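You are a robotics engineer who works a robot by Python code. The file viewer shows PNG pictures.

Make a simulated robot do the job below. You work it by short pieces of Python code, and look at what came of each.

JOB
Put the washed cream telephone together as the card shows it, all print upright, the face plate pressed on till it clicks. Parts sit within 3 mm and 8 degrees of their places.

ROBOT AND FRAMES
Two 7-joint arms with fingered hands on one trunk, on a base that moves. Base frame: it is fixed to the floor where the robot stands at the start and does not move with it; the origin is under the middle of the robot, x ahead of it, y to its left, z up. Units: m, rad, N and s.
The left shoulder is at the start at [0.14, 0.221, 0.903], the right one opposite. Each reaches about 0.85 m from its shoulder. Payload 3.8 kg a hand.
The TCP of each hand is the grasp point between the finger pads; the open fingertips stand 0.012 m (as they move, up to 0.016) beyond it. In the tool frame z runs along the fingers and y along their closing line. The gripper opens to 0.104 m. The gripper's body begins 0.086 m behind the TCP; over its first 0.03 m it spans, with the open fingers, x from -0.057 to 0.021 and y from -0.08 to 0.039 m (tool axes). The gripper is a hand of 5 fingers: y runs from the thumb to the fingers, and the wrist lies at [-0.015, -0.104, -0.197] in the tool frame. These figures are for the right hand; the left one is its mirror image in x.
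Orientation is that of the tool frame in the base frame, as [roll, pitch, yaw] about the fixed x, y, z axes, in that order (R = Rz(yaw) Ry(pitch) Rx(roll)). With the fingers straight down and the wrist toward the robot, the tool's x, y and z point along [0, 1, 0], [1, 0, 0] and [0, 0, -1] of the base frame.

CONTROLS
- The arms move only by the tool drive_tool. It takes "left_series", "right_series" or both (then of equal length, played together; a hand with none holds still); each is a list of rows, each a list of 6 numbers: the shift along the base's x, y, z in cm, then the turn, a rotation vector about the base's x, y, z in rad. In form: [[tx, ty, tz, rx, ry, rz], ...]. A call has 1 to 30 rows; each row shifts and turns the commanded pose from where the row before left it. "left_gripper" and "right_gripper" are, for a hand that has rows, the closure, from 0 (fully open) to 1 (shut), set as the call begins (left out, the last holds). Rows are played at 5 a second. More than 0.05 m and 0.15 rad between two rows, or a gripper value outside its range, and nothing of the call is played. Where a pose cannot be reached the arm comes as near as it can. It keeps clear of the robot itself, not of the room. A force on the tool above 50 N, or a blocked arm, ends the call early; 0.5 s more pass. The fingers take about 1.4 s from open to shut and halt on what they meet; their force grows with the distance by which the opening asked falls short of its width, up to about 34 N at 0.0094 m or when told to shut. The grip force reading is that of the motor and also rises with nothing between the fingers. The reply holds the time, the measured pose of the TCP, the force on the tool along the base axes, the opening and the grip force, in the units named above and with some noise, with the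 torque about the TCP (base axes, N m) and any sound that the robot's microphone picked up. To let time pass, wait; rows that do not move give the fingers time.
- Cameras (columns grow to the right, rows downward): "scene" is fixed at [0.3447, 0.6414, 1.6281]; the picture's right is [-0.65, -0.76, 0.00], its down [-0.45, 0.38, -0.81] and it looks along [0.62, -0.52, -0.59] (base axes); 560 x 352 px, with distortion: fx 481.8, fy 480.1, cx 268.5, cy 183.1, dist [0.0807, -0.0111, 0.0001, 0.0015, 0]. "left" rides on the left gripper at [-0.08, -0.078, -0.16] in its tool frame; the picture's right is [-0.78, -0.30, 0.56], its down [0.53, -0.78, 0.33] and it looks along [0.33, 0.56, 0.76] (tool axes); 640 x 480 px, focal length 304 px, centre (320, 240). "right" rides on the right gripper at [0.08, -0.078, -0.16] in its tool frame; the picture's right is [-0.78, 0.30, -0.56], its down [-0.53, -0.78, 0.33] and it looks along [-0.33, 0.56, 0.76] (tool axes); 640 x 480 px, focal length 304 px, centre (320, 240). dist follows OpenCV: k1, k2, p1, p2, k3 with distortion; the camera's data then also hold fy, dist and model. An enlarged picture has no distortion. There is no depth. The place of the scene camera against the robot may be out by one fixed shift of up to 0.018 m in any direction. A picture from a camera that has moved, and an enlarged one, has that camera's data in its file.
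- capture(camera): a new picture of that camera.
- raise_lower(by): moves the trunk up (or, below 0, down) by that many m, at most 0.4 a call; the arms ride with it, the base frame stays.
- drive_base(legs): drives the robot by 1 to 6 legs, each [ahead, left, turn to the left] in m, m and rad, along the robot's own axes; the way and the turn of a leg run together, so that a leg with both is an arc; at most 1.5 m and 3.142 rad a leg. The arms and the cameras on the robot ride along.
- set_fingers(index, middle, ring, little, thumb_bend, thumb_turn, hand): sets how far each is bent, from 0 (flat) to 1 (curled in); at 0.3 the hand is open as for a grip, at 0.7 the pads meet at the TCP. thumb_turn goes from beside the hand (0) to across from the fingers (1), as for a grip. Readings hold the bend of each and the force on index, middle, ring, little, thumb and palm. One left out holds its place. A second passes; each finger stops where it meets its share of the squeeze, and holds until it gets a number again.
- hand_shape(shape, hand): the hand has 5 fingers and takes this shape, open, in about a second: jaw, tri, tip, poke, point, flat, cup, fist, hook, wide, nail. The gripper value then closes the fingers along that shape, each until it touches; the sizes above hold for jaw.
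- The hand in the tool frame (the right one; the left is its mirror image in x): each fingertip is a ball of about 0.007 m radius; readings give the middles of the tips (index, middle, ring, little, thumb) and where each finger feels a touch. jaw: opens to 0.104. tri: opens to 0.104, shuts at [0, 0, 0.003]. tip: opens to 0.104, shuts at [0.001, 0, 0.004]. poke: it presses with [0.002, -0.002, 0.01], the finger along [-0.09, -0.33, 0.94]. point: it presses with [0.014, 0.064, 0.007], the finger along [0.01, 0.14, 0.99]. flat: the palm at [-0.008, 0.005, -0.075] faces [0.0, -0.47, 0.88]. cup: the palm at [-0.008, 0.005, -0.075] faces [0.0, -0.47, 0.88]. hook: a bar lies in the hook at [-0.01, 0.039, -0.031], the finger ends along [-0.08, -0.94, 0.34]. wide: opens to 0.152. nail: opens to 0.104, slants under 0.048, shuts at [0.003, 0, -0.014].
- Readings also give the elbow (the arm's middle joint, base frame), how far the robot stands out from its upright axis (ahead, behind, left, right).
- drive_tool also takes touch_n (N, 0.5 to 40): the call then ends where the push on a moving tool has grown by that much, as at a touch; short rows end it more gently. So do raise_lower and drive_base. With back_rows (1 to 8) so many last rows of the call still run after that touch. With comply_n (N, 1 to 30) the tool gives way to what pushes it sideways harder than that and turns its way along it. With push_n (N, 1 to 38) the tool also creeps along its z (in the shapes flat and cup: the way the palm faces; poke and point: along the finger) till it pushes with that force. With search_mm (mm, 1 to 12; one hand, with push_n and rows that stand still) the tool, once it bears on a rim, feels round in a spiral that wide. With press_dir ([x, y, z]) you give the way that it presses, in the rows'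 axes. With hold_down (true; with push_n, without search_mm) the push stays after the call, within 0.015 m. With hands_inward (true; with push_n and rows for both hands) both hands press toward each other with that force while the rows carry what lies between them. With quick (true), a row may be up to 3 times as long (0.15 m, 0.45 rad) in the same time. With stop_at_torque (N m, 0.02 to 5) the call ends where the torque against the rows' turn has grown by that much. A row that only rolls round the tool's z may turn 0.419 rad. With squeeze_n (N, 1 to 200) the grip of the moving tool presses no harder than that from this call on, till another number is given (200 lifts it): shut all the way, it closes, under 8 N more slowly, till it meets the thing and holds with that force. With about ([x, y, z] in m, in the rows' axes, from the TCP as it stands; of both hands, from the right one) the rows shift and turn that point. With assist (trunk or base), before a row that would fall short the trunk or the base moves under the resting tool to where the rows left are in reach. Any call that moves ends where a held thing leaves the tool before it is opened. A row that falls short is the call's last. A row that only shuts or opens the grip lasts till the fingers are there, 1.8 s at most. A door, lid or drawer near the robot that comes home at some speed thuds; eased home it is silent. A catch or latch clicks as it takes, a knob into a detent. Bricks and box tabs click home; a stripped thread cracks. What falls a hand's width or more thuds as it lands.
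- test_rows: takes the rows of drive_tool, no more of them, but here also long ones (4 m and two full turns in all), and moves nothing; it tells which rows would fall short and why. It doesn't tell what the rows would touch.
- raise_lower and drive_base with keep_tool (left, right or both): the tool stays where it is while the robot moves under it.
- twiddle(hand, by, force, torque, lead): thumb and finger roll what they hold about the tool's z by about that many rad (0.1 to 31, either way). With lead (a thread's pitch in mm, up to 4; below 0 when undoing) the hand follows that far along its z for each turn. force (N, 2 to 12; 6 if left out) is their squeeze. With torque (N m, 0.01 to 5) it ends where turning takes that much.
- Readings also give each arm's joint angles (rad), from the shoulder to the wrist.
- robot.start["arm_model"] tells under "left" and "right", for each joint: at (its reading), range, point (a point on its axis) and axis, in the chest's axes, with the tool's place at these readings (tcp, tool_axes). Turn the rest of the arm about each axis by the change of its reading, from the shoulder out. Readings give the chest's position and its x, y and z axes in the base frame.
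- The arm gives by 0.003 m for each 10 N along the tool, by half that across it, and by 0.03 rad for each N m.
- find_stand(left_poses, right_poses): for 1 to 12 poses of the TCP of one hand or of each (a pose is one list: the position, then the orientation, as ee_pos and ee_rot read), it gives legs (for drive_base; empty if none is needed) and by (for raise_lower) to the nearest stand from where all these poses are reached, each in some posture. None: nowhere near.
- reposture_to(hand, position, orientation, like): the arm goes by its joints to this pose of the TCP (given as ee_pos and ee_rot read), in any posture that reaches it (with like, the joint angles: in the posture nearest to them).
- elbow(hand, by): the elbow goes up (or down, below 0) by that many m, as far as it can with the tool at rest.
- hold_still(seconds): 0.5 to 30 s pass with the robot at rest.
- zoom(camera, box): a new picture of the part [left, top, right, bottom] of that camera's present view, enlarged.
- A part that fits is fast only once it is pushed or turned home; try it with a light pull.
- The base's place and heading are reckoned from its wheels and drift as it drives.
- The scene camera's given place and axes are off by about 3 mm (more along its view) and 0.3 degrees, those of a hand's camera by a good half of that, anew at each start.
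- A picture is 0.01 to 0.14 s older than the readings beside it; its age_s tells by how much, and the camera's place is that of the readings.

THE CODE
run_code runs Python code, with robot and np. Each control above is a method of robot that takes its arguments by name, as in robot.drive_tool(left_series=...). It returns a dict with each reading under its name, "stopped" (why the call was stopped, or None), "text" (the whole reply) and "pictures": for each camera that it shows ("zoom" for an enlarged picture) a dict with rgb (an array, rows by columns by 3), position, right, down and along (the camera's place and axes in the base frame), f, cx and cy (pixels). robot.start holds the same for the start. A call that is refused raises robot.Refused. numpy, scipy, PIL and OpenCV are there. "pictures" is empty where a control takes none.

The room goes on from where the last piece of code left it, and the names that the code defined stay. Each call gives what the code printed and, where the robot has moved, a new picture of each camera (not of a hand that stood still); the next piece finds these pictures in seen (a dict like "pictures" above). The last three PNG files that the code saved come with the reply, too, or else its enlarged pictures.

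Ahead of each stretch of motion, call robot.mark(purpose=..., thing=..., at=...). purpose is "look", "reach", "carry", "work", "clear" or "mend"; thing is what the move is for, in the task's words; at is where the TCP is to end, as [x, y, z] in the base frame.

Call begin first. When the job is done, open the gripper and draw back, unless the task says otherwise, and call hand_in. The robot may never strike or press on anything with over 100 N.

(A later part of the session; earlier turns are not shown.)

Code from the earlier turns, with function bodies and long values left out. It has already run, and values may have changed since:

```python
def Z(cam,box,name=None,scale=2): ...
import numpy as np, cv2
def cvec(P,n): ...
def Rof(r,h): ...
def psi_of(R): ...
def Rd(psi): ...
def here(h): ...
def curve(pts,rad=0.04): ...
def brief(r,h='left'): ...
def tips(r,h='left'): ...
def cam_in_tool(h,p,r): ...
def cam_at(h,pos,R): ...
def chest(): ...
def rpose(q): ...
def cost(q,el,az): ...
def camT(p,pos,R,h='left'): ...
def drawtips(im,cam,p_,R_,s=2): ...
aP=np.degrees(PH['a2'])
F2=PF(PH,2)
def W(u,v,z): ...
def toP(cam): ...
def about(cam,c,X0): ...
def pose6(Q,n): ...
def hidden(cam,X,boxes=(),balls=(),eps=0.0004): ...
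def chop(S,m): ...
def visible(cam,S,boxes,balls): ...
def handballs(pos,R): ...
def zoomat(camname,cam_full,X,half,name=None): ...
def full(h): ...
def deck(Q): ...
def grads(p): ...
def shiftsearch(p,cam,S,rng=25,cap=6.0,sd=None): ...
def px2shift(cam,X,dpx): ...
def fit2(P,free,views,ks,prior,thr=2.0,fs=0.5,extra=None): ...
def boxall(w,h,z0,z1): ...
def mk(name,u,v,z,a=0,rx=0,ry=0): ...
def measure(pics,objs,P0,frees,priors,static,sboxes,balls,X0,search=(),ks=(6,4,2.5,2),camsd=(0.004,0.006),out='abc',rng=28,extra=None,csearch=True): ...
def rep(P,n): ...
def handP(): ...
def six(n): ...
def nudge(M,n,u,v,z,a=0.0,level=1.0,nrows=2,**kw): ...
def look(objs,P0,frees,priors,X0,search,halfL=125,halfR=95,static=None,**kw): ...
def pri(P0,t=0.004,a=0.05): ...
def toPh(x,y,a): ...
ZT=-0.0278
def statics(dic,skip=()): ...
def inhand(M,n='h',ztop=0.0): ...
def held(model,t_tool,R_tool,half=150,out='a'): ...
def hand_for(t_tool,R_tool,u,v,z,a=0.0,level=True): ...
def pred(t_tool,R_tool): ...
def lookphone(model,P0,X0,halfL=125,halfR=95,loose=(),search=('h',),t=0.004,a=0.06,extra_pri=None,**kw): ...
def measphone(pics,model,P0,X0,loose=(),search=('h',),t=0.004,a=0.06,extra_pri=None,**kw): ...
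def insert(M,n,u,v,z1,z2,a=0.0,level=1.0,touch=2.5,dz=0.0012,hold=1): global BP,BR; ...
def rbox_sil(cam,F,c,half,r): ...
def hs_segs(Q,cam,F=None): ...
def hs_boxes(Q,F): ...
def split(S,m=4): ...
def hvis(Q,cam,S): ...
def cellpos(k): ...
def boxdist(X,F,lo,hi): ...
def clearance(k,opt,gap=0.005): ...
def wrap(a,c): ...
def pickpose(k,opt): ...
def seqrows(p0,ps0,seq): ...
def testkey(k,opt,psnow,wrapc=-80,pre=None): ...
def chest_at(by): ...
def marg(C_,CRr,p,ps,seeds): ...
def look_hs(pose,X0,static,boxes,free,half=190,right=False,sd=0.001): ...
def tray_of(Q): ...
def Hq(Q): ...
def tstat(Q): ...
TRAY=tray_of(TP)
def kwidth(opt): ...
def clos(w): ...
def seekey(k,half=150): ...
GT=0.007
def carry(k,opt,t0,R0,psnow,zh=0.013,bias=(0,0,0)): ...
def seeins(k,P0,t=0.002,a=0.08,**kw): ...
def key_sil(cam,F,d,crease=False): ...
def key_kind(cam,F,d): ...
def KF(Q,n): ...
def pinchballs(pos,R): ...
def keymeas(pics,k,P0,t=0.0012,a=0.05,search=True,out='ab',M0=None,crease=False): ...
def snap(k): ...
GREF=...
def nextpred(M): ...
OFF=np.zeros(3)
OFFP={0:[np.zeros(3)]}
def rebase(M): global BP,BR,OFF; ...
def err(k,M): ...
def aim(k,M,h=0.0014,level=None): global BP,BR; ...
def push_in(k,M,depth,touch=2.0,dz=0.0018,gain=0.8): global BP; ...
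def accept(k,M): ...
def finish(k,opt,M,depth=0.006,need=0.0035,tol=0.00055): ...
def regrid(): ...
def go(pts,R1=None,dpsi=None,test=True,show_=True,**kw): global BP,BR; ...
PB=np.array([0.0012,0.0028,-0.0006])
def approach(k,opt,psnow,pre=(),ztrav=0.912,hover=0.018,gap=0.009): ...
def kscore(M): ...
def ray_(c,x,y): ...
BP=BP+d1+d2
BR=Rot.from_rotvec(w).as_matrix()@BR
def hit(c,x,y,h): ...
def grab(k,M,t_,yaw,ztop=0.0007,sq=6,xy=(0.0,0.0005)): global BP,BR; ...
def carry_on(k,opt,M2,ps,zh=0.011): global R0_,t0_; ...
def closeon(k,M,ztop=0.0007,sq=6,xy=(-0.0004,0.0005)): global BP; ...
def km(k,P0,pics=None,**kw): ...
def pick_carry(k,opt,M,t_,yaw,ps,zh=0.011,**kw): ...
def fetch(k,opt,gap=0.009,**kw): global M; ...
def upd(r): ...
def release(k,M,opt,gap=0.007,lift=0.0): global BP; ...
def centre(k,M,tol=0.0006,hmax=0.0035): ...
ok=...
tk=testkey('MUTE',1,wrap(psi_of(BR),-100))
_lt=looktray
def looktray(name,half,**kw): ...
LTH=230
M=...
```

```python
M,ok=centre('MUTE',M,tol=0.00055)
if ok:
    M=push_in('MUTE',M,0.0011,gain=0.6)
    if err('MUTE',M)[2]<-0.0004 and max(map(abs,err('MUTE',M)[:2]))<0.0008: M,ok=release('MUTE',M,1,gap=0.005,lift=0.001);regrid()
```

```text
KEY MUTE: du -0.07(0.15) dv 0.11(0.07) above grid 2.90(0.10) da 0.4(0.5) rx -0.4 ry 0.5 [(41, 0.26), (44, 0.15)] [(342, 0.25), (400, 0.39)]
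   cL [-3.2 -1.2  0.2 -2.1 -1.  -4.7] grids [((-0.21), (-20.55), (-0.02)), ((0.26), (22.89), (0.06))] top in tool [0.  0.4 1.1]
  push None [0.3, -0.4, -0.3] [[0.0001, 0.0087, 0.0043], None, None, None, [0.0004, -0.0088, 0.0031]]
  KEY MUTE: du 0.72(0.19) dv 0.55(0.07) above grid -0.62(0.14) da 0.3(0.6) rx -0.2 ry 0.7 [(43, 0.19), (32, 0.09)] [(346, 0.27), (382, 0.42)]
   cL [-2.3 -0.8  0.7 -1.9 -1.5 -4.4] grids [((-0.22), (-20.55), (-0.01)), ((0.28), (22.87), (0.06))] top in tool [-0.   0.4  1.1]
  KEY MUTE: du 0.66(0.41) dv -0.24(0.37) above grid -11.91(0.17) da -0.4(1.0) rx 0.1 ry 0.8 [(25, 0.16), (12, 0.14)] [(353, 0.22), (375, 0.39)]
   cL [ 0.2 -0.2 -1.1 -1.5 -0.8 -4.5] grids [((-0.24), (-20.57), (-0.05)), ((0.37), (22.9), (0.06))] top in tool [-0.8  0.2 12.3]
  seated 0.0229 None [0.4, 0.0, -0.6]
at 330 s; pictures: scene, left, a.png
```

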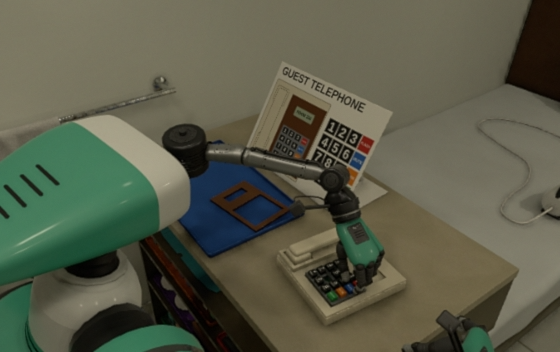

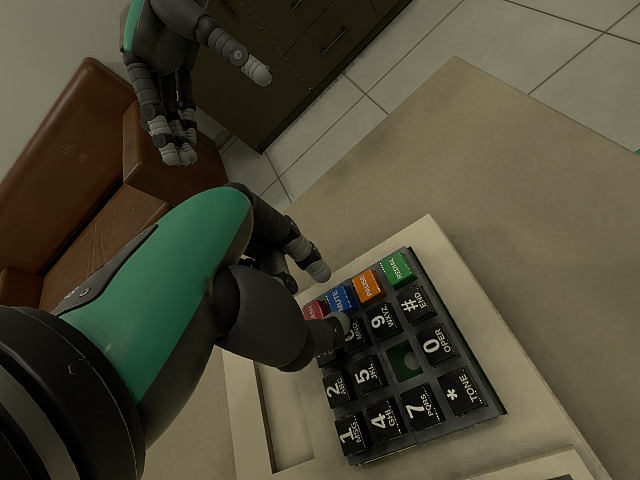

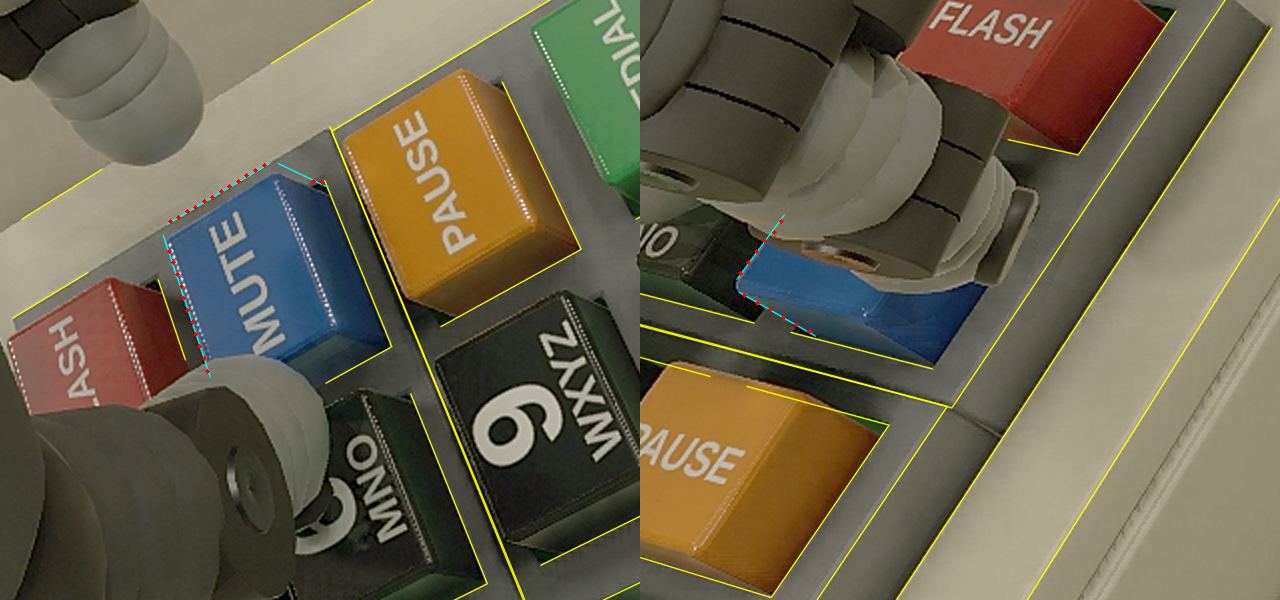

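```python
tk=testkey('8',2,wrap(psi_of(BR),-100));print(tk)
OFFP[2]=OFFP[2][-1:];LTH=260
if tk[1]=='ok': M=fetch('8',2,gap=0.008,zh=0.012,ztop=0.0024)
```

```text
(-179, 'ok')
rows 20 t 334.6 None [1.3101, 0.1942, 0.8446] psi -179.3 q [1.976, 1.808, -1.623, 1.789, 2.201, -1.559, -1.452] elbow z 1.022 {}
key top in tool [ 1.33  0.93 17.46] yaw -0.04 vs map 0.02 -0.06 -0.07 cL [ 0.6  1.3 -1.1 -0.5  1.  -1.9] [(82, 0.18)]
before closing [-0.85  0.49  3.7 ] [-0.2  0.8  1.3 -0.8  0.9 -2.6]
  grip 0.014 6.3 [[-0.0002, 0.009, 0.0036], None, None, None, [0.0004, -0.0095, 0.0023]] [-0.  -0.   1.3]
  inhand [-0.8  0.5 24.6]
rows 30 t 343.0 None [0.822, 0.0833, 0.8729] psi -12.2 q [2.147, -0.113, -1.833, 1.141, 1.641, -2.004, 2.611] elbow z 1.1065 {}
  bias [ 2.7 -1.2 -2.1] [[-0.0011, 0.0092, 0.0043], None, None, None, [0.0005, -0.0088, 0.0036]] []
  KEY 8: du -0.94(0.18) dv 0.60(0.09) above grid 8.59(0.18) da -3.2(0.6) rx 0.5 ry -1.5 [(47, 0.2), (30, 0.37)] [(361, 0.49), (373, 0.24)]
   cL [ 0.3 -1.6  1.3  4.7 -3.5 -0.8] grids [((-0.17), (-20.65), (0.03)), ((0.46), (22.83), (0.1))] top in tool [-1.8 -0.1  2.7]
at 343 s; pictures: scene, left, b.png, a.png
```

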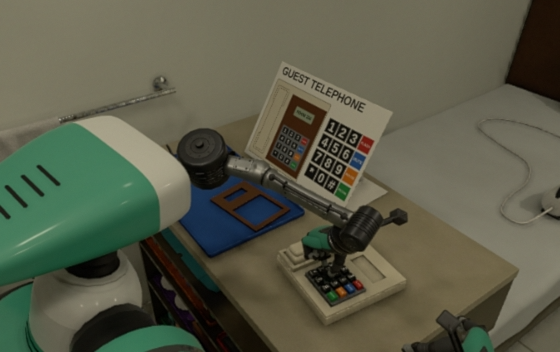

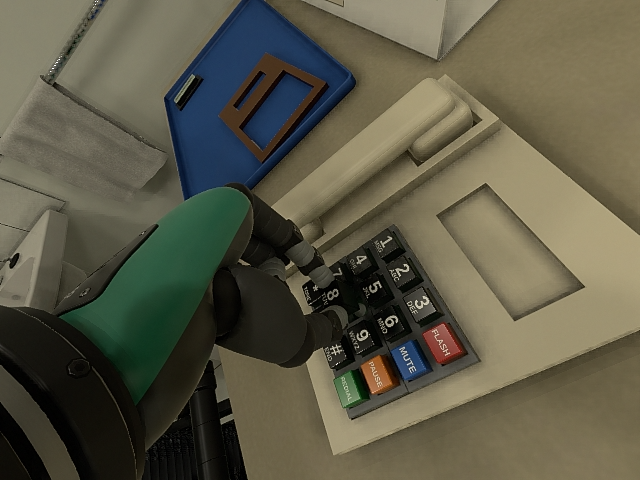

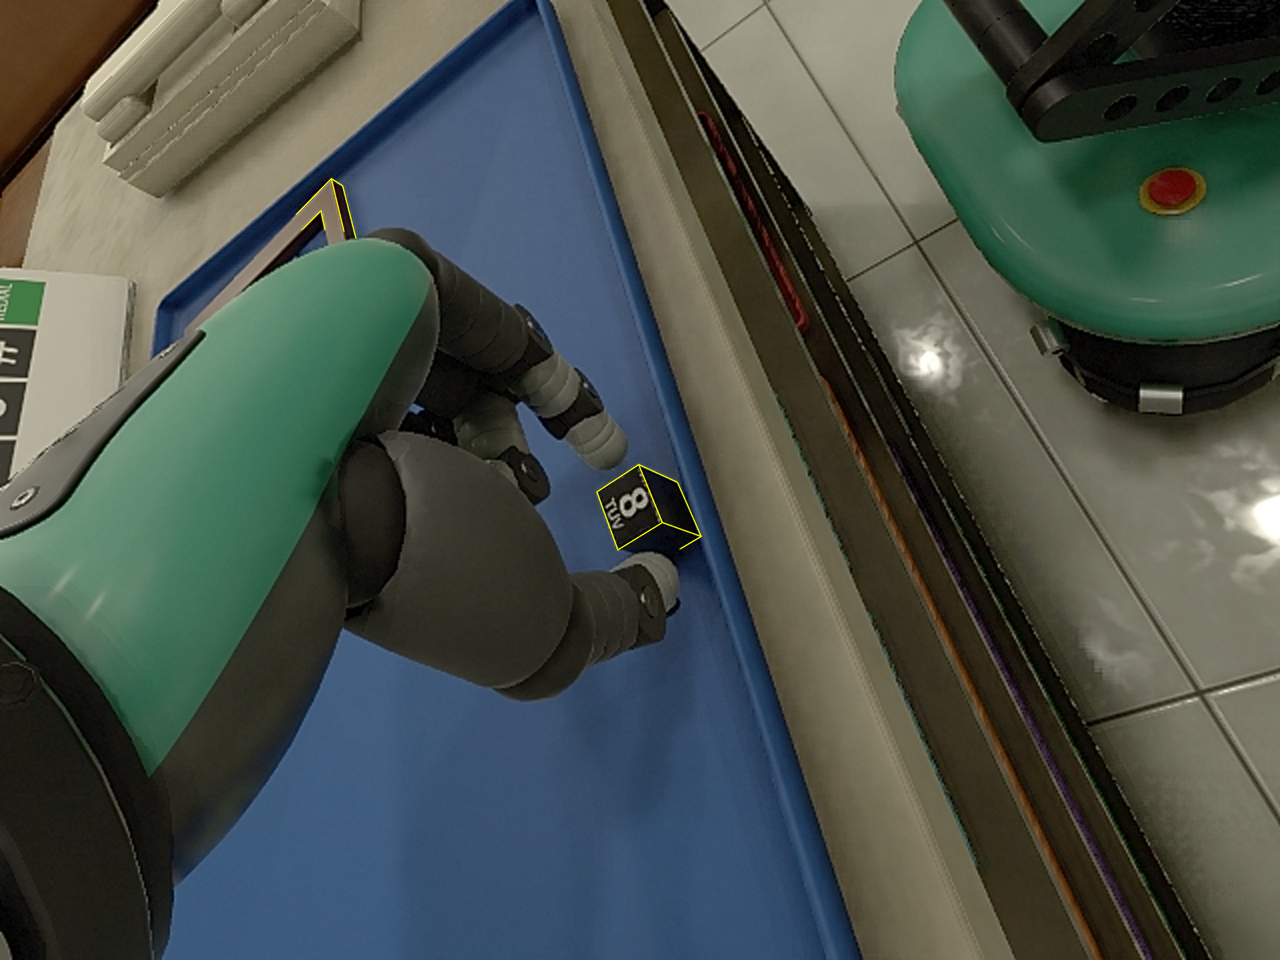

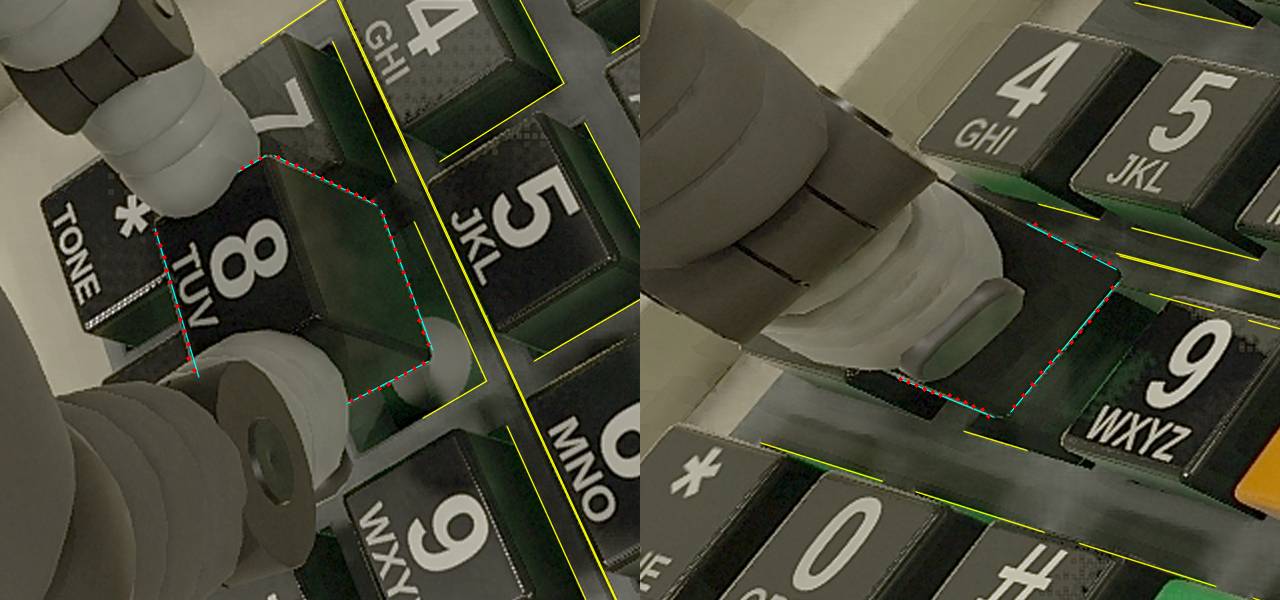

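```python
M,ok=centre('8',M,tol=0.00055)
if ok: M=push_in('8',M,0.0023,gain=0.6)
```

```text
KEY 8: du -0.89(0.20) dv -0.49(0.11) above grid 0.50(0.25) da 0.5(0.7) rx 0.5 ry -1.3 [(43, 0.29), (24, 1.17)] [(334, 0.39), (345, 0.27)]
   cL [-0.7 -2.2 -0.1  0.7  1.2 -1.4] grids [((-0.17), (-20.64), (0.03)), ((0.44), (22.76), (0.08))] top in tool [-1.7 -0.1  2.4]
  KEY 8: du 0.66(0.26) dv 0.39(0.15) above grid 0.42(0.28) da 0.9(0.9) rx 0.8 ry -1.4 [(37, 0.56), (17, 1.45)] [(317, 0.35), (349, 0.25)]
   cL [ 0.1 -1.9 -0.7 -0.4  1.6 -2.5] grids [((-0.17), (-20.64), (0.04)), ((0.43), (22.8), (0.08))] top in tool [-1.7  0.1  2.3]
  KEY 8: du -0.31(0.15) dv 0.64(0.08) above grid 1.62(0.22) da 1.6(0.6) rx 1.0 ry -1.4 [(48, 0.36), (20, 0.11)] [(308, 0.36), (360, 0.27)]
   cL [-0.3 -1.  -0.1  0.3  2.  -2.5] grids [((-0.18), (-20.63), (0.05)), ((0.43), (22.82), (0.07))] top in tool [-1.4 -0.   2. ]
  push None [0.4, 0.2, -0.4] [[-0.0015, 0.009, 0.0032], None, None, None, [-0.0001, -0.0094, 0.003]]
  KEY 8: du 0.40(0.28) dv 0.20(0.16) above grid -1.83(0.36) da 0.9(0.9) rx 0.8 ry -1.8 [(39, 0.24), (7, 0.76)] [(307, 0.35), (348, 0.29)]
   cL [ 0.  -1.1  0.6 -0.4  2.  -2.3] grids [((-0.1), (-20.63), (0.03)), ((0.41), (22.81), (0.05))] top in tool [-1.5 -0.2  2.2]
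at 347 s; pictures: scene, left, a.png
```

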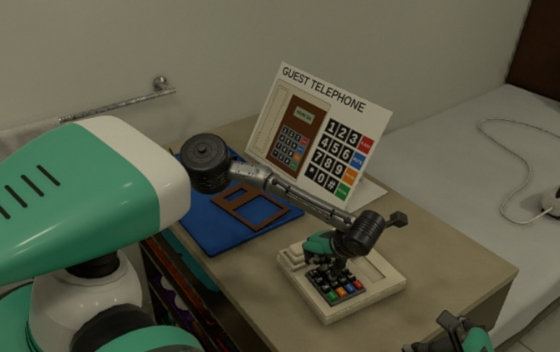

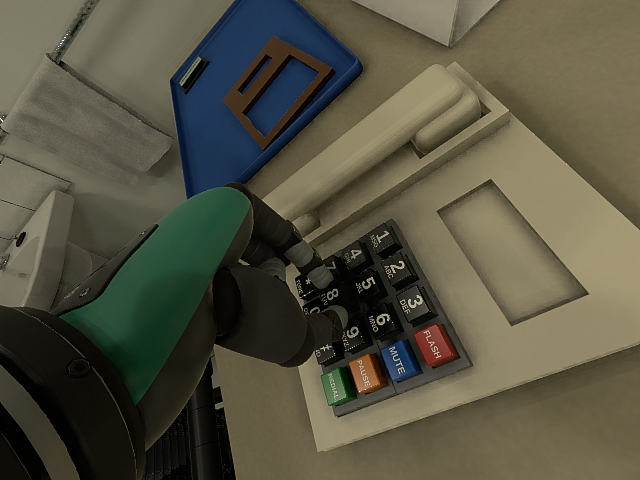

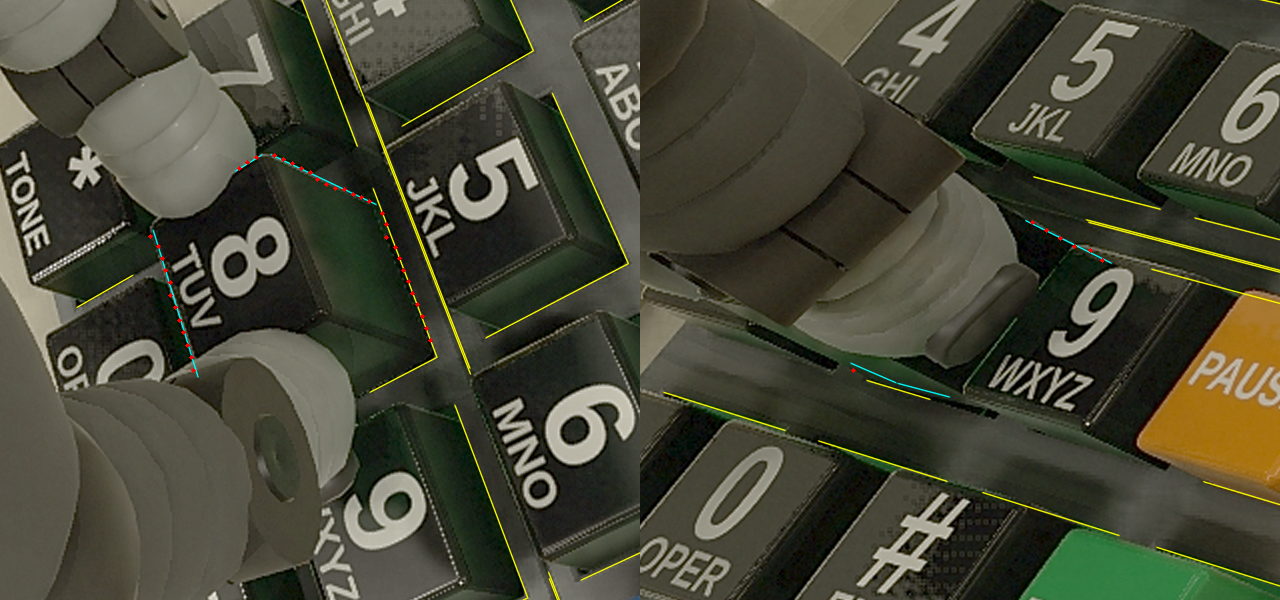

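```python
M['_inhand']=inhand(M);d=F2[0]@np.array([-0.0001,-0.0022,-0.0003])
robot.mark(purpose='work',thing='key 8 and its grid',at=[float(x) for x in BP+d])
r=upd(robot.drive_tool(left_series=[[*(d*50),0,0,0],[*(d*50),0,0,0],[0]*6],touch_n=2.5));BP=BP+d;print(r['stopped'],r['left_wrist_force'],r.get('left_touch'))
GREF['g1']['v']=-0.0216
M=km('8',nextpred(M),t=0.0006,a=0.06);regrid()
M=km('8',{n:M[n] for n in six('h')},pics=M['_pics'],search=False,t=0.0006,a=0.06);regrid()
```

```text
None [0.1, -0.1, 0.0] [[-0.0011, 0.0086, 0.0037], None, None, None, [0.0001, -0.0083, 0.0028]]
  KEY 8: du 0.99(0.30) dv -0.98(0.19) above grid -1.03(0.43) da 0.2(1.1) rx 0.9 ry -2.1 [(31, 0.28), (3, 0.03)] [(346, 0.38), (344, 0.49)]
   cL [ 0.6 -1.1  1.6  3.7 -3.5 -2.1] grids [((-0.15), (-21.39), (0.43)), ((0.49), (22.52), (0.02))] top in tool [-1.7 -0.1  2.2]
  KEY 8: du 0.85(0.35) dv -1.34(0.21) above grid -1.18(0.46) da -0.2(1.3) rx 0.7 ry -1.6 [(33, 0.5), (3, 0.16)] [(354, 0.46), (343, 0.38)]
   cL [ 0.3 -1.2  1.   3.6 -1.  -1.6] grids [((-0.19), (-20.99), (0.09)), ((0.44), (22.63), (0.16))] top in tool [-1.9 -0.4  1.6]
at 348 s; pictures: scene, a.png
```

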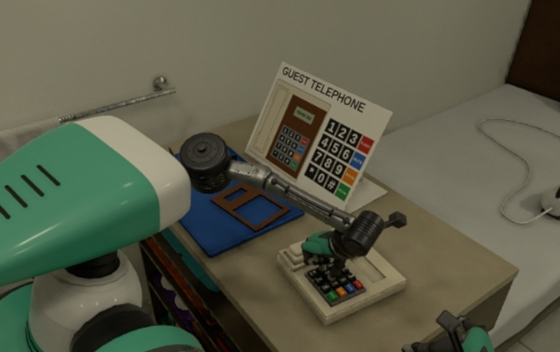

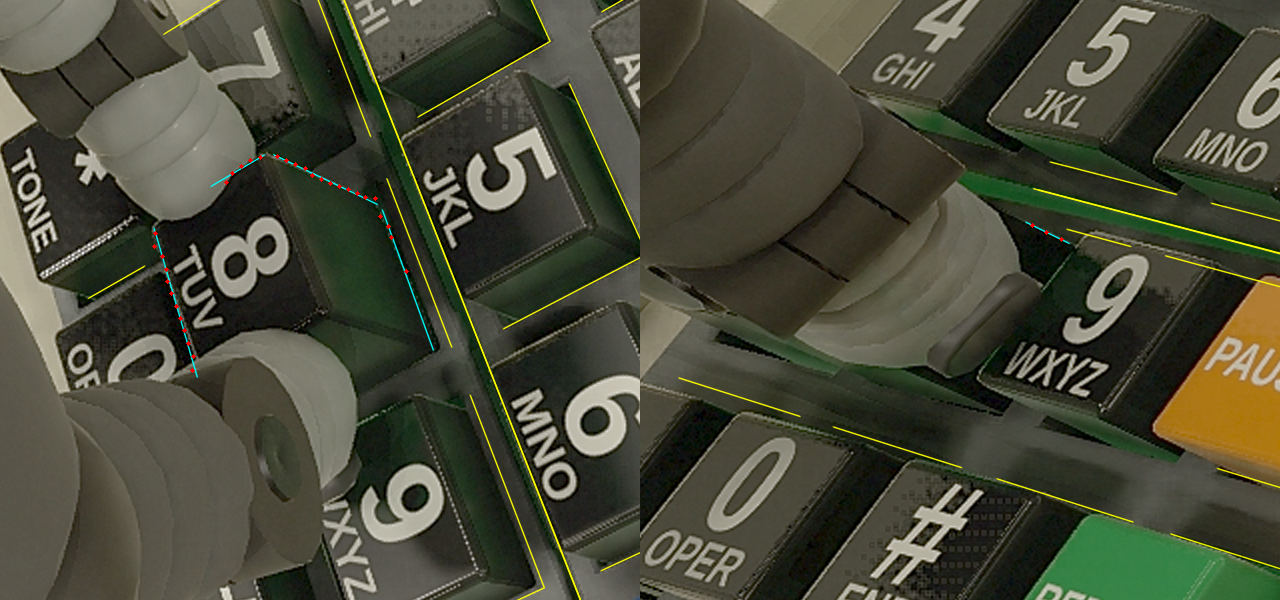

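```python
GREF['g1'].update(v=-0.0225,a=0.004,u=-0.0001);GREF['g2'].update(v=0.0229,a=0.001,u=0.0003)
P0={n:M[n] for n in six('h')};P0['hz']=GT-0.0018
M=km('8',P0,pics=M['_pics'],search=False,t=0.0006,a=0.04)
```

```text
KEY 8: du 0.70(0.34) dv 0.24(0.14) above grid -1.44(0.41) da -1.1(0.8) rx 2.5 ry -2.1 [(27, 0.4), (13, 0.5)] [(362, 0.41), (366, 0.27)]
   cL [ 0.5 -1.1  1.6  4.2 -6.3 -4.8] grids [((-0.1), (-22.22), (0.97)), ((0.45), (22.47), (-0.13))] top in tool [-1.4  0.1  2.6]
at 348 s; pictures: a.png
```

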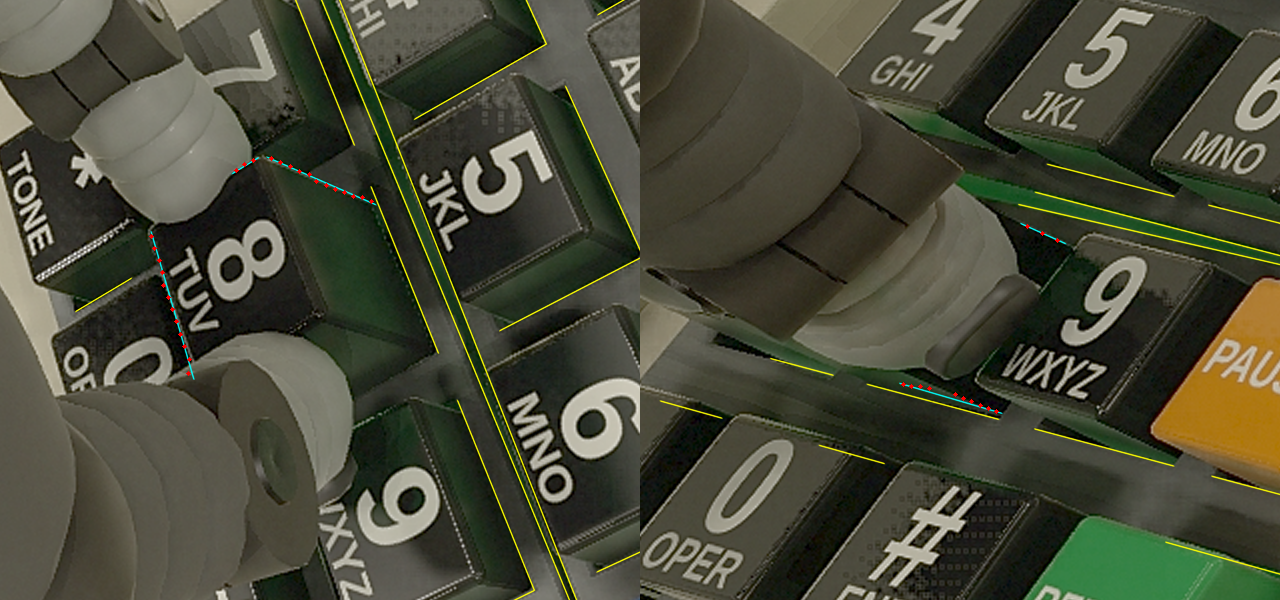

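```python
GREF['g1'].update(v=-0.0219,a=0.017,u=-0.0001)
M,ok=release('8',M,2,gap=0.005,lift=0.001);regrid()
```

```text
KEY 8: du 0.05(0.47) dv -0.02(0.48) above grid -12.31(0.43) da -1.2(1.1) rx 0.1 ry -0.1 [(29, 0.27), (3, 0.1)] [(384, 0.37), (364, 0.25)]
   cL [-0.6 -1.1  0.1  2.3 -3.6 -1.9] grids [((-0.03), (-22.13), (1.25)), ((0.38), (22.61), (0.06))] top in tool [-3.1 -0.7 14.5]
  seated 0.022 None [0.3, 0.1, -0.7]
at 349 s; pictures: scene, left, a.png
```

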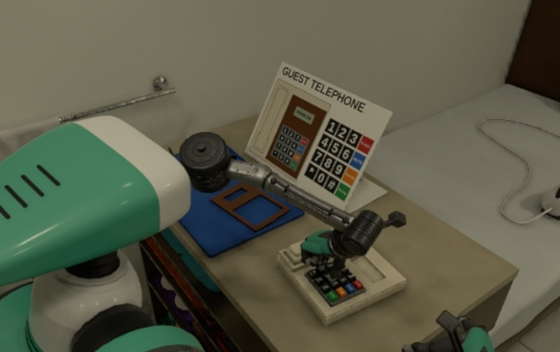

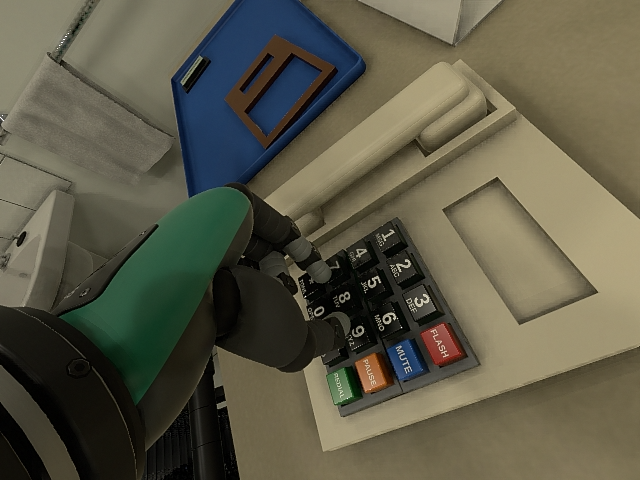

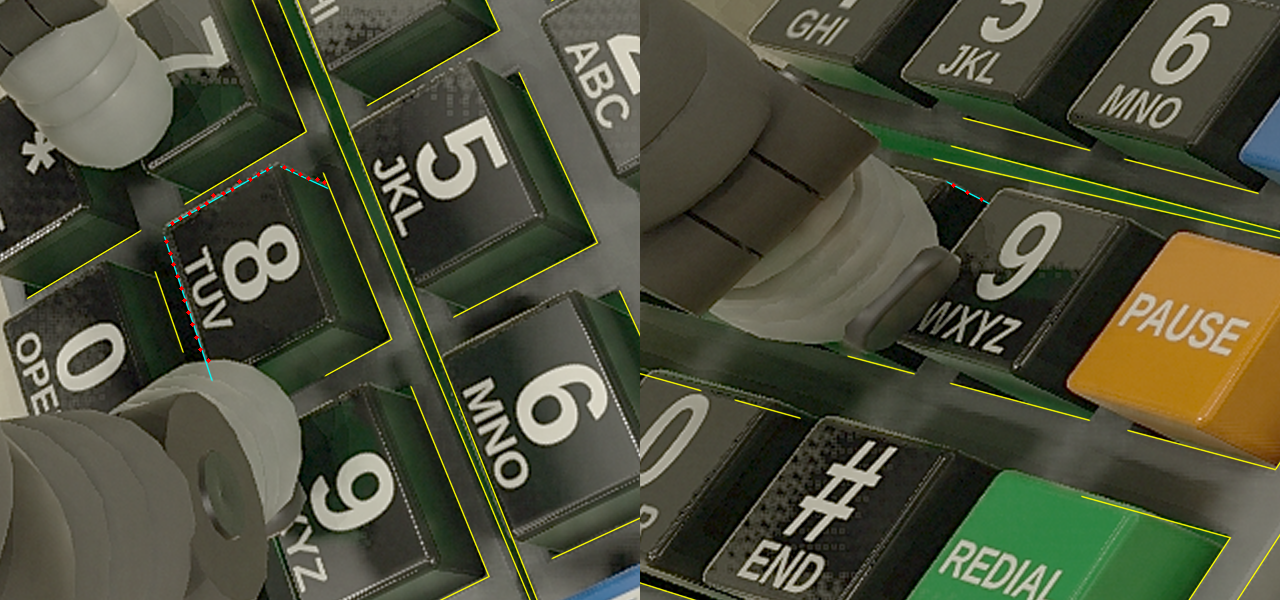

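```python
looktray=_lt
o=TRAY['disp'];pk=W(o['u'],o['v'],ZT+0.0142);ps=aP+np.degrees(o['a']);psn=wrap(psi_of(BR),-50);print(pk,ps,psn)
seq=[([BP[0],BP[1],0.9],psn),([pk[0],pk[1],0.89],ps),(pk,ps),([pk[0],pk[1],0.9],ps),(W(0,0.0897,0.07),aP),(W(0,0.0897,0.01),aP)]
rows=seqrows(BP,psn,seq);t=robot.test_rows(left_series=rows)['text'].split('\n')[0];print(t)
if t.startswith('every'):
    robot.mark(purpose='reach',thing='display',at=[float(x) for x in pk])
    pk2=pk-F2[0]@PB
    r=go([[BP[0],BP[1],0.912],[pk2[0],pk2[1],0.895],pk2+[0,0,0.018]],Rd(ps),dpsi=ps-psn,span=(0.1,0.9),left_gripper=clos(0.033),rad=0.035,wmax=0.145,vmax=0.046)
    M=looktray('disp',170,free_t=0.0004,ks=(6,4,2.5,2),rng=20,out='a');t_,R_=inhand(M,'h',0.0142);print((t_*1e3).round(2),R_.round(3),(cvec(M,'cL')*1e3).round(1),M['_info'])
```

```text
[1.4325 0.1305 0.8203] 6.675189338998678 -8.960988830512377
every row is in reach
rows 21 t 353.8 None [1.4309, 0.1333, 0.8361] psi 6.8 q [2.77, 1.635, -2.442, 1.85, 0.934, -1.89, 1.922] elbow z 1.0192 {}
[ 0.08  0.42 18.55] [[-1.     0.001 -0.   ]
 [ 0.001  1.     0.002]
 [ 0.     0.002 -1.   ]] [ 1.6  3.  -0.1 -0.5  1.7 -0. ] [(109, 0.32)]
at 354 s; pictures: scene, left, a.png
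```

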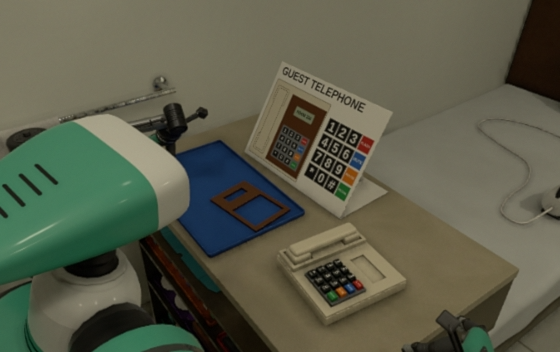

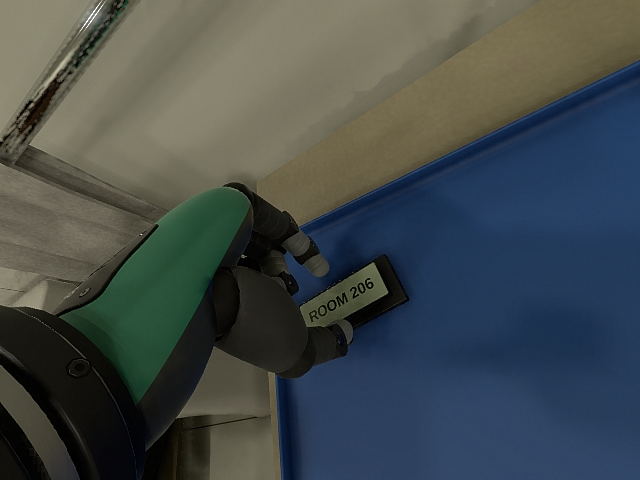

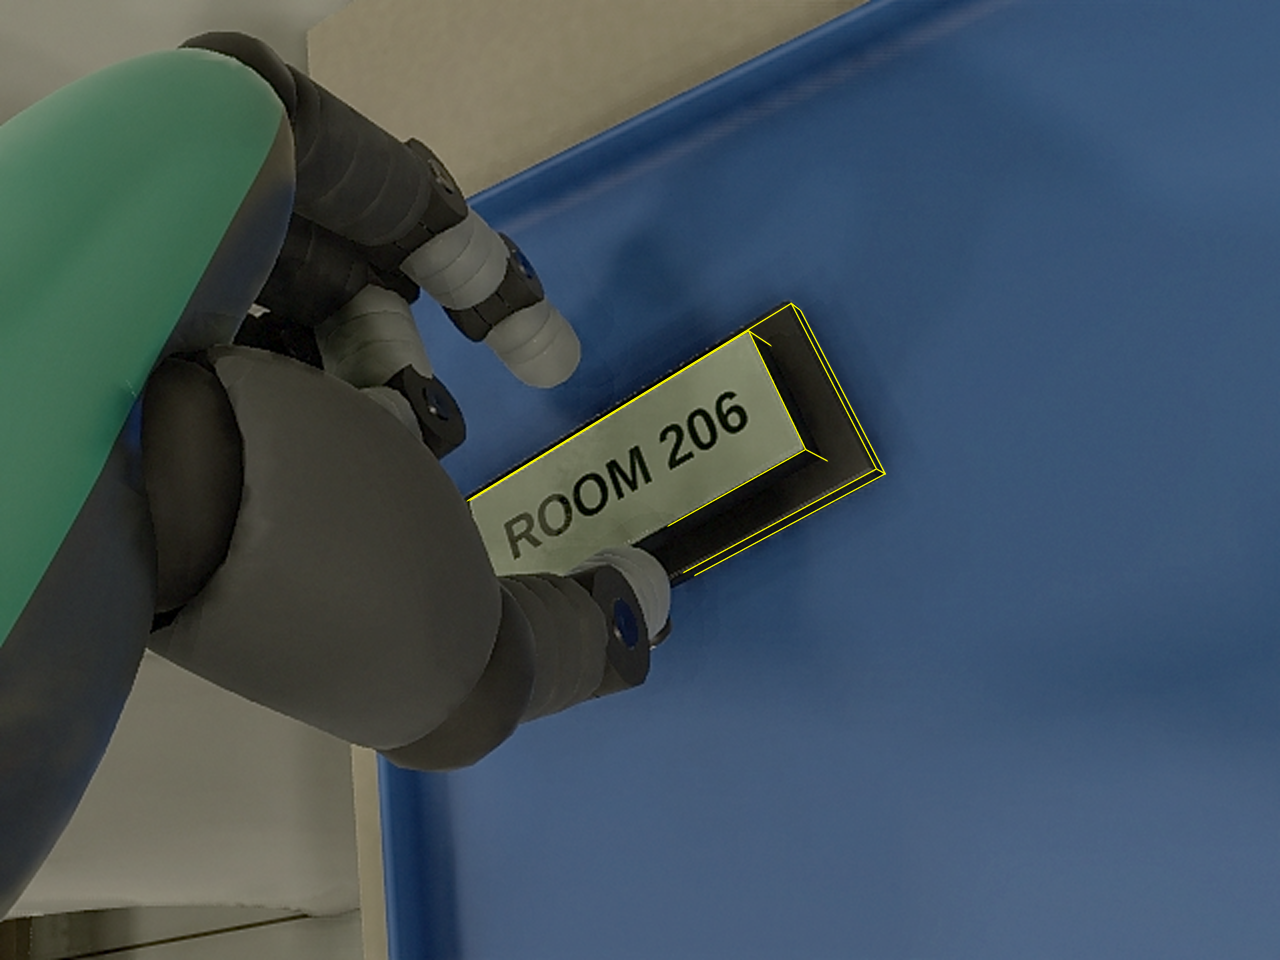

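```python
rebase(M);d=BR@(t_-[-0.0004,0.0003,0.0012])
rows=[[d[0]*60,d[1]*60,-0.3,0,0,0],[d[0]*40,d[1]*40,-0.4,0,0,0],[0,0,(d[2]+0.007)*60,0,0,0],[0,0,(d[2]+0.007)*40,0,0,0]]
r=upd(robot.drive_tool(left_series=rows,touch_n=3));BP=BP+d;print(r['stopped'],r.get('left_touch'))
M=looktray('disp',170,free_t=0.0004,ks=(5,3,2),rng=12,out='a');t_,R_=inhand(M,'h',0.0142);print((t_*1e3).round(2),R_.round(3),(cvec(M,'cL')*1e3).round(1),M['_info'])
```

```text
None None
[-0.6   0.1   1.72] [[-1.    -0.003  0.   ]
 [-0.003  1.    -0.   ]
 [-0.    -0.    -1.   ]] [-0.1 -0.2  0.5  0.  -0.2  0. ] [(96, 0.26)]
at 355 s; pictures: scene, left, a.png
```

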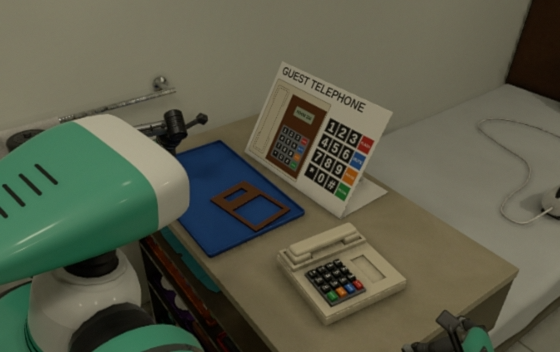

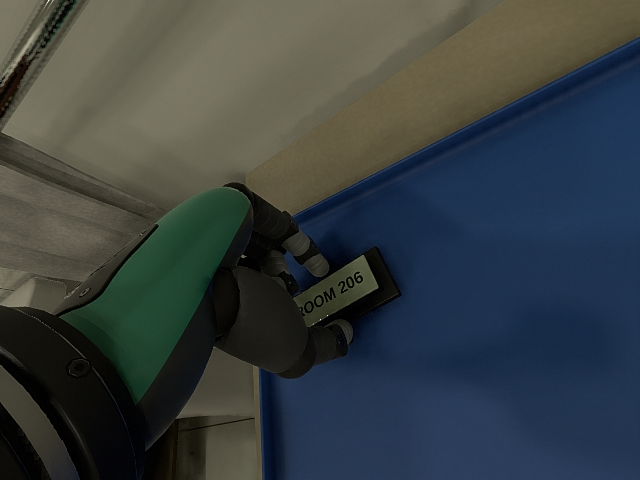

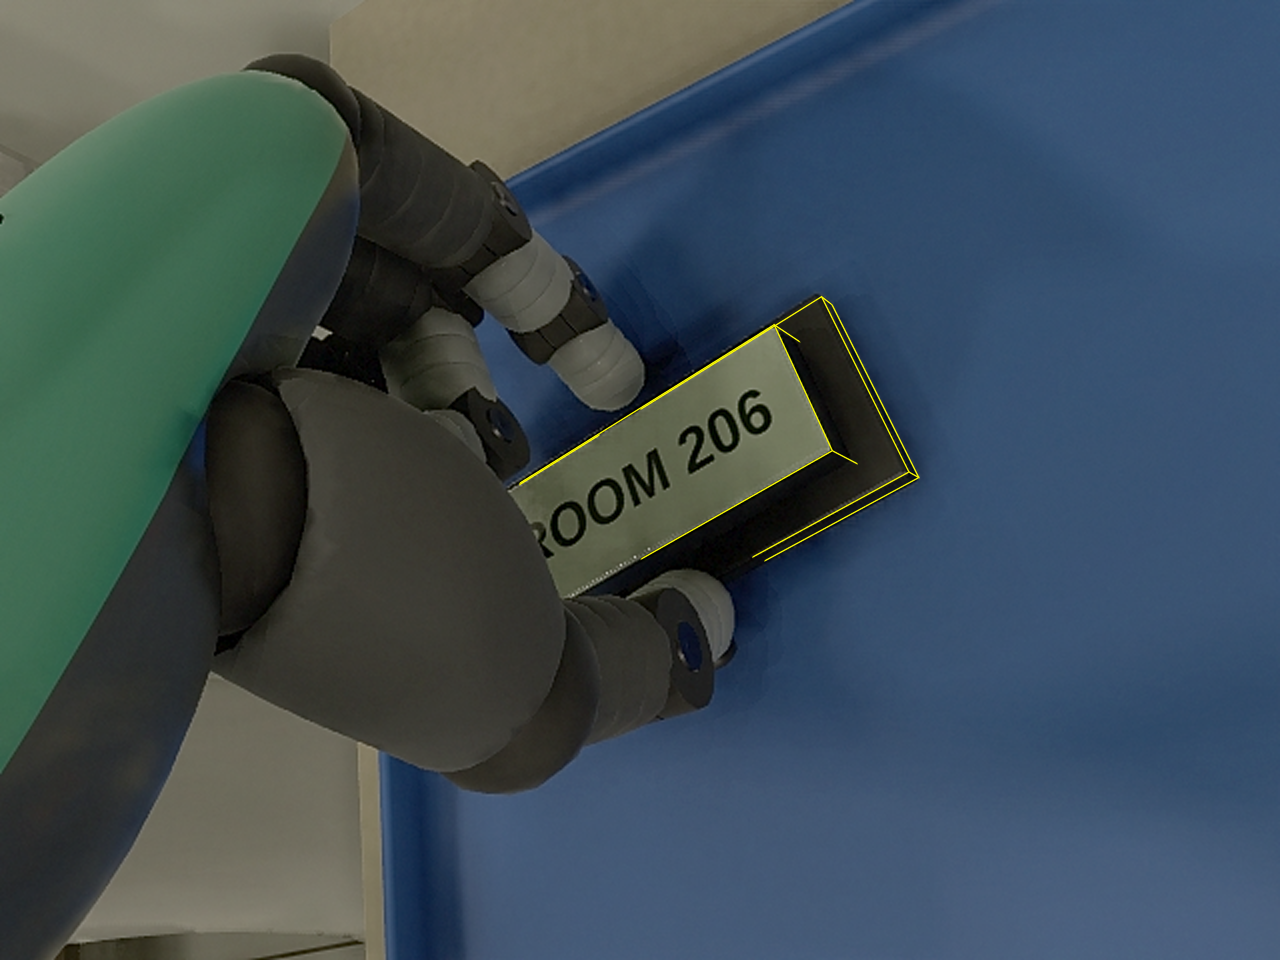

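```python
rebase(M)
r=upd(robot.drive_tool(left_series=[[0]*6],left_gripper=1.0,squeeze_n=8));print('grip',r['left_gripper_width'],r['left_grip_force'],r.get('left_touch'))
M=looktray('disp',170,free_t=0.002,ks=(7,5,3,2),rng=12,out='a');t0_,R0_=inhand(M);print((t0_*1e3).round(2),R0_.round(3),(cvec(M,'cL')*1e3).round(1),M['_info'])
z=Z('scene',[230,50,410,230],'b');print(z['rgb'].shape)
```

```text
grip 0.0186 8.1 [[0.0014, 0.0134, 0.0076], None, None, None, [-0.0002, -0.0127, 0.0037]]
[-0.89  0.16 15.94] [[-1.     0.001 -0.   ]
 [ 0.001  1.     0.   ]
 [ 0.     0.    -1.   ]] [ 0.1 -0.2  0.   0.2  0.2 -0. ] [(78, 0.29)]
(350, 560, 3)
at 356 s; pictures: scene, left, a.png, b.png
```

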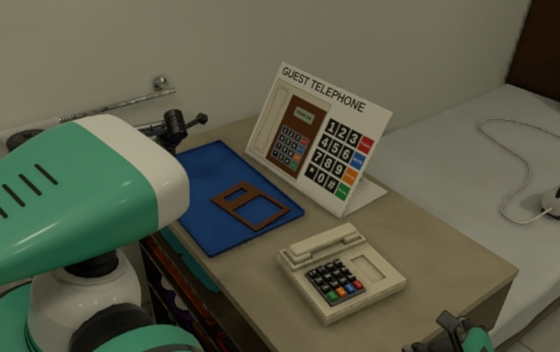

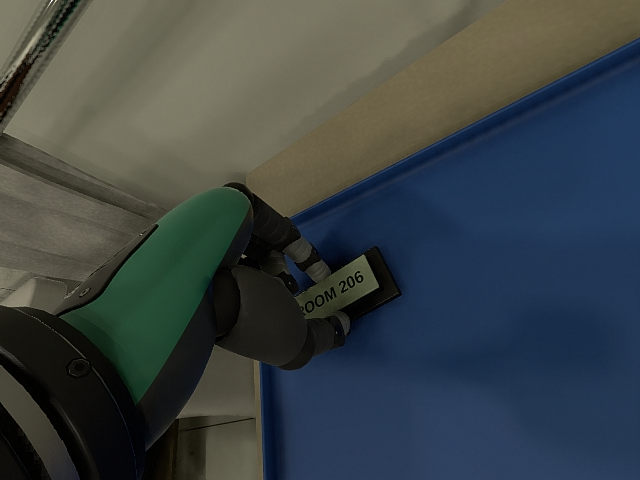

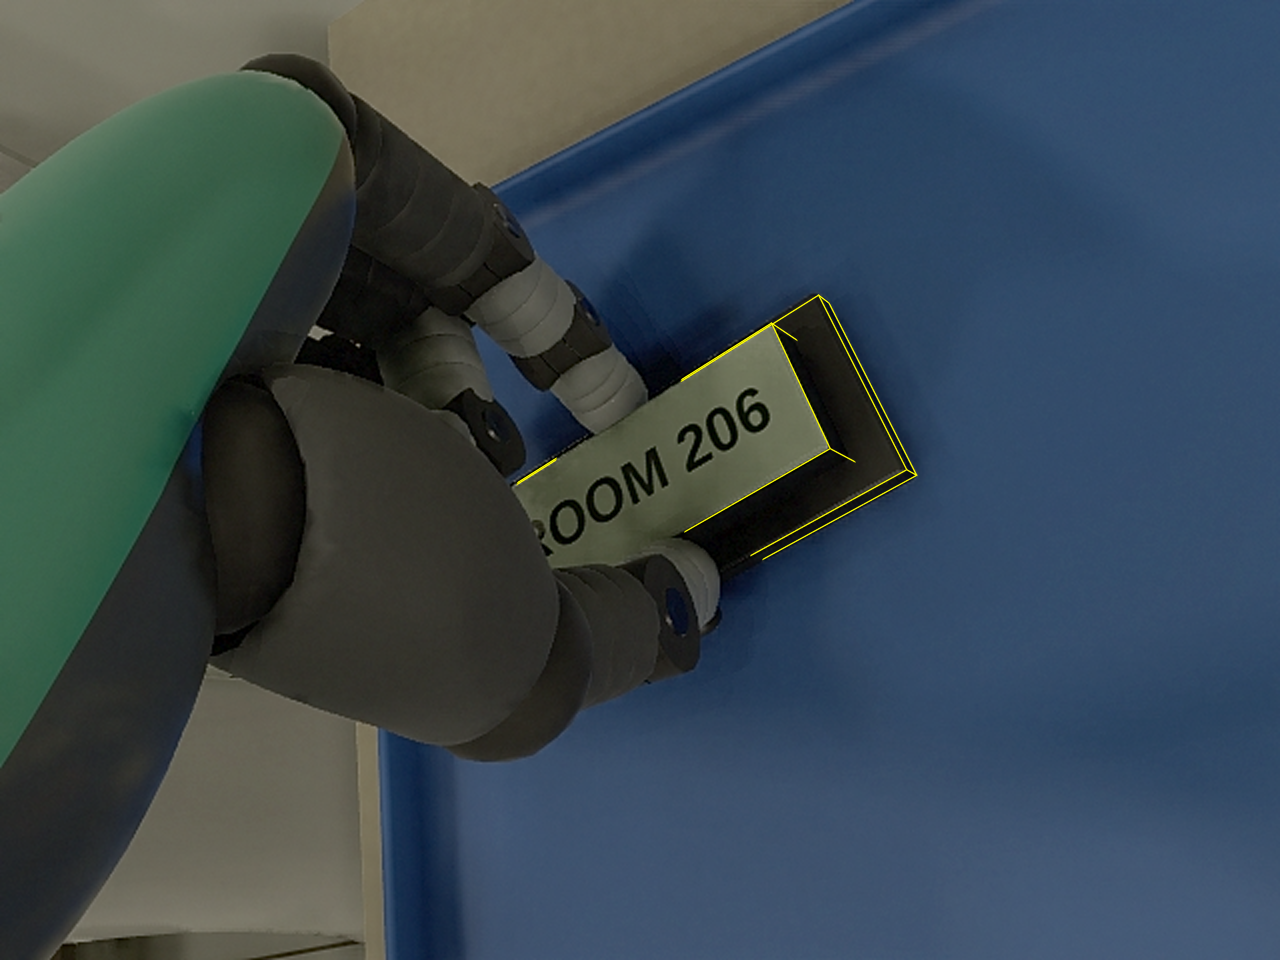

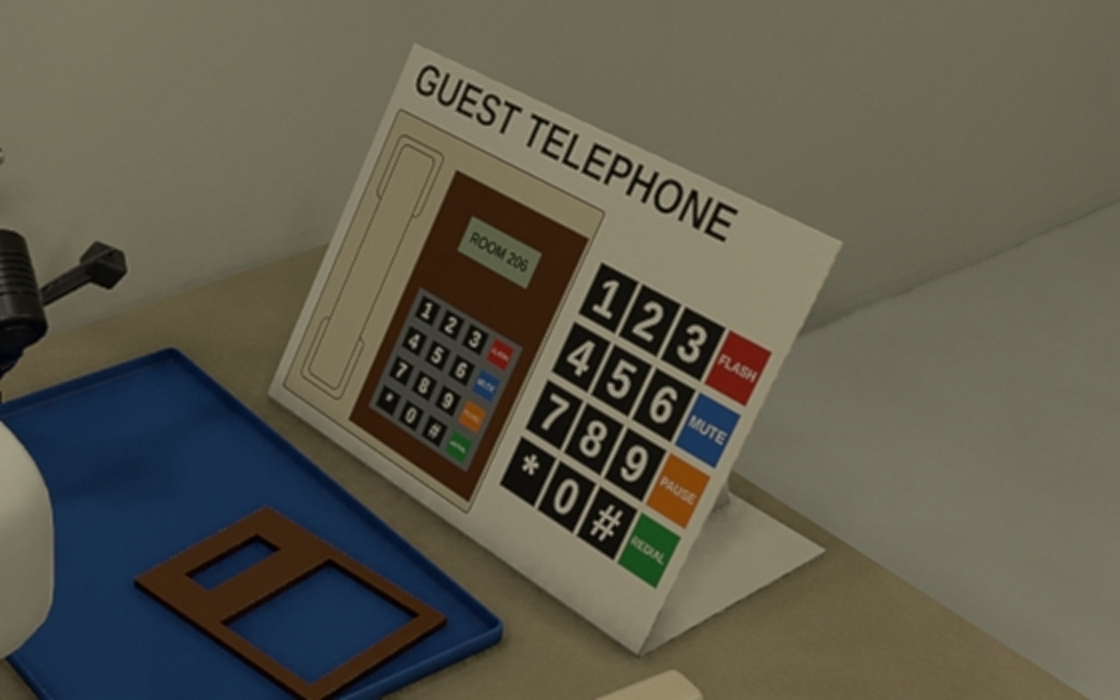

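```python
c1=hit(z,641/2,654/2,0.803);c0=hit(z,268/2,396/2,0.803);print('card foot',c0.round(3),c1.round(3))
rebase(M);bias=np.mean(OFFP[0][-1:],0)-OFF;zh=0.007
tg,Rt=hand_for(t0_,R0_,0-bias[0],0.090-bias[1],zh-bias[2],0.0,level=False);psn=wrap(psi_of(BR),0);pp=wrap(psi_of(Rt),-100);print(tg,pp,bias)
if c1[1]<-0.085:
    robot.mark(purpose='carry',thing='display',at=[float(x) for x in tg-[0,0,zh+0.004]])
    r=go([[BP[0],BP[1],0.912],[0.95,0.04,0.915],[tg[0],tg[1],0.915],tg],Rt,dpsi=pp-psn,span=(0.08,0.88),rad=0.035,wmax=0.145,vmax=0.044)
    TRAY.pop('disp');print(r.get('left_touch'))
    M=lookphone('disp',pred(t0_,R0_),[0,0.0897,0.004],halfL=150,halfR=85,t=0.002,a=0.05)
```

```text
card foot [ 1.389 -0.146  0.803] [ 0.966 -0.137  0.803]
[ 0.7921 -0.0169  0.8588] -100.66445920385232 [ 0.0005 -0.0022 -0.0019]
rows 25 t 361.2 None [0.7927, -0.0132, 0.8582] psi -100.7 q [2.133, 0.213, -1.859, 1.407, 1.258, -1.129, 1.246] elbow z 1.1044 {}
[[0.0019, 0.0145, 0.0079], None, None, None, [0.0, -0.0141, 0.0044]]
h u -0.59(0.19) v 88.99(0.32) z 10.83(0.48) a 0.35(0.41) rx 0.63(0.74) ry -1.01(0.68) [(551, 0.41), (542, 0.56)]
  cL [-1.1 -2.9  2.2 -3.  -2.3 -3.6] cR [-0.6  1.2 -0.2 -1.8 -1.9 -1.3]
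at 361 s; pictures: scene, left, a.png, b.png
```

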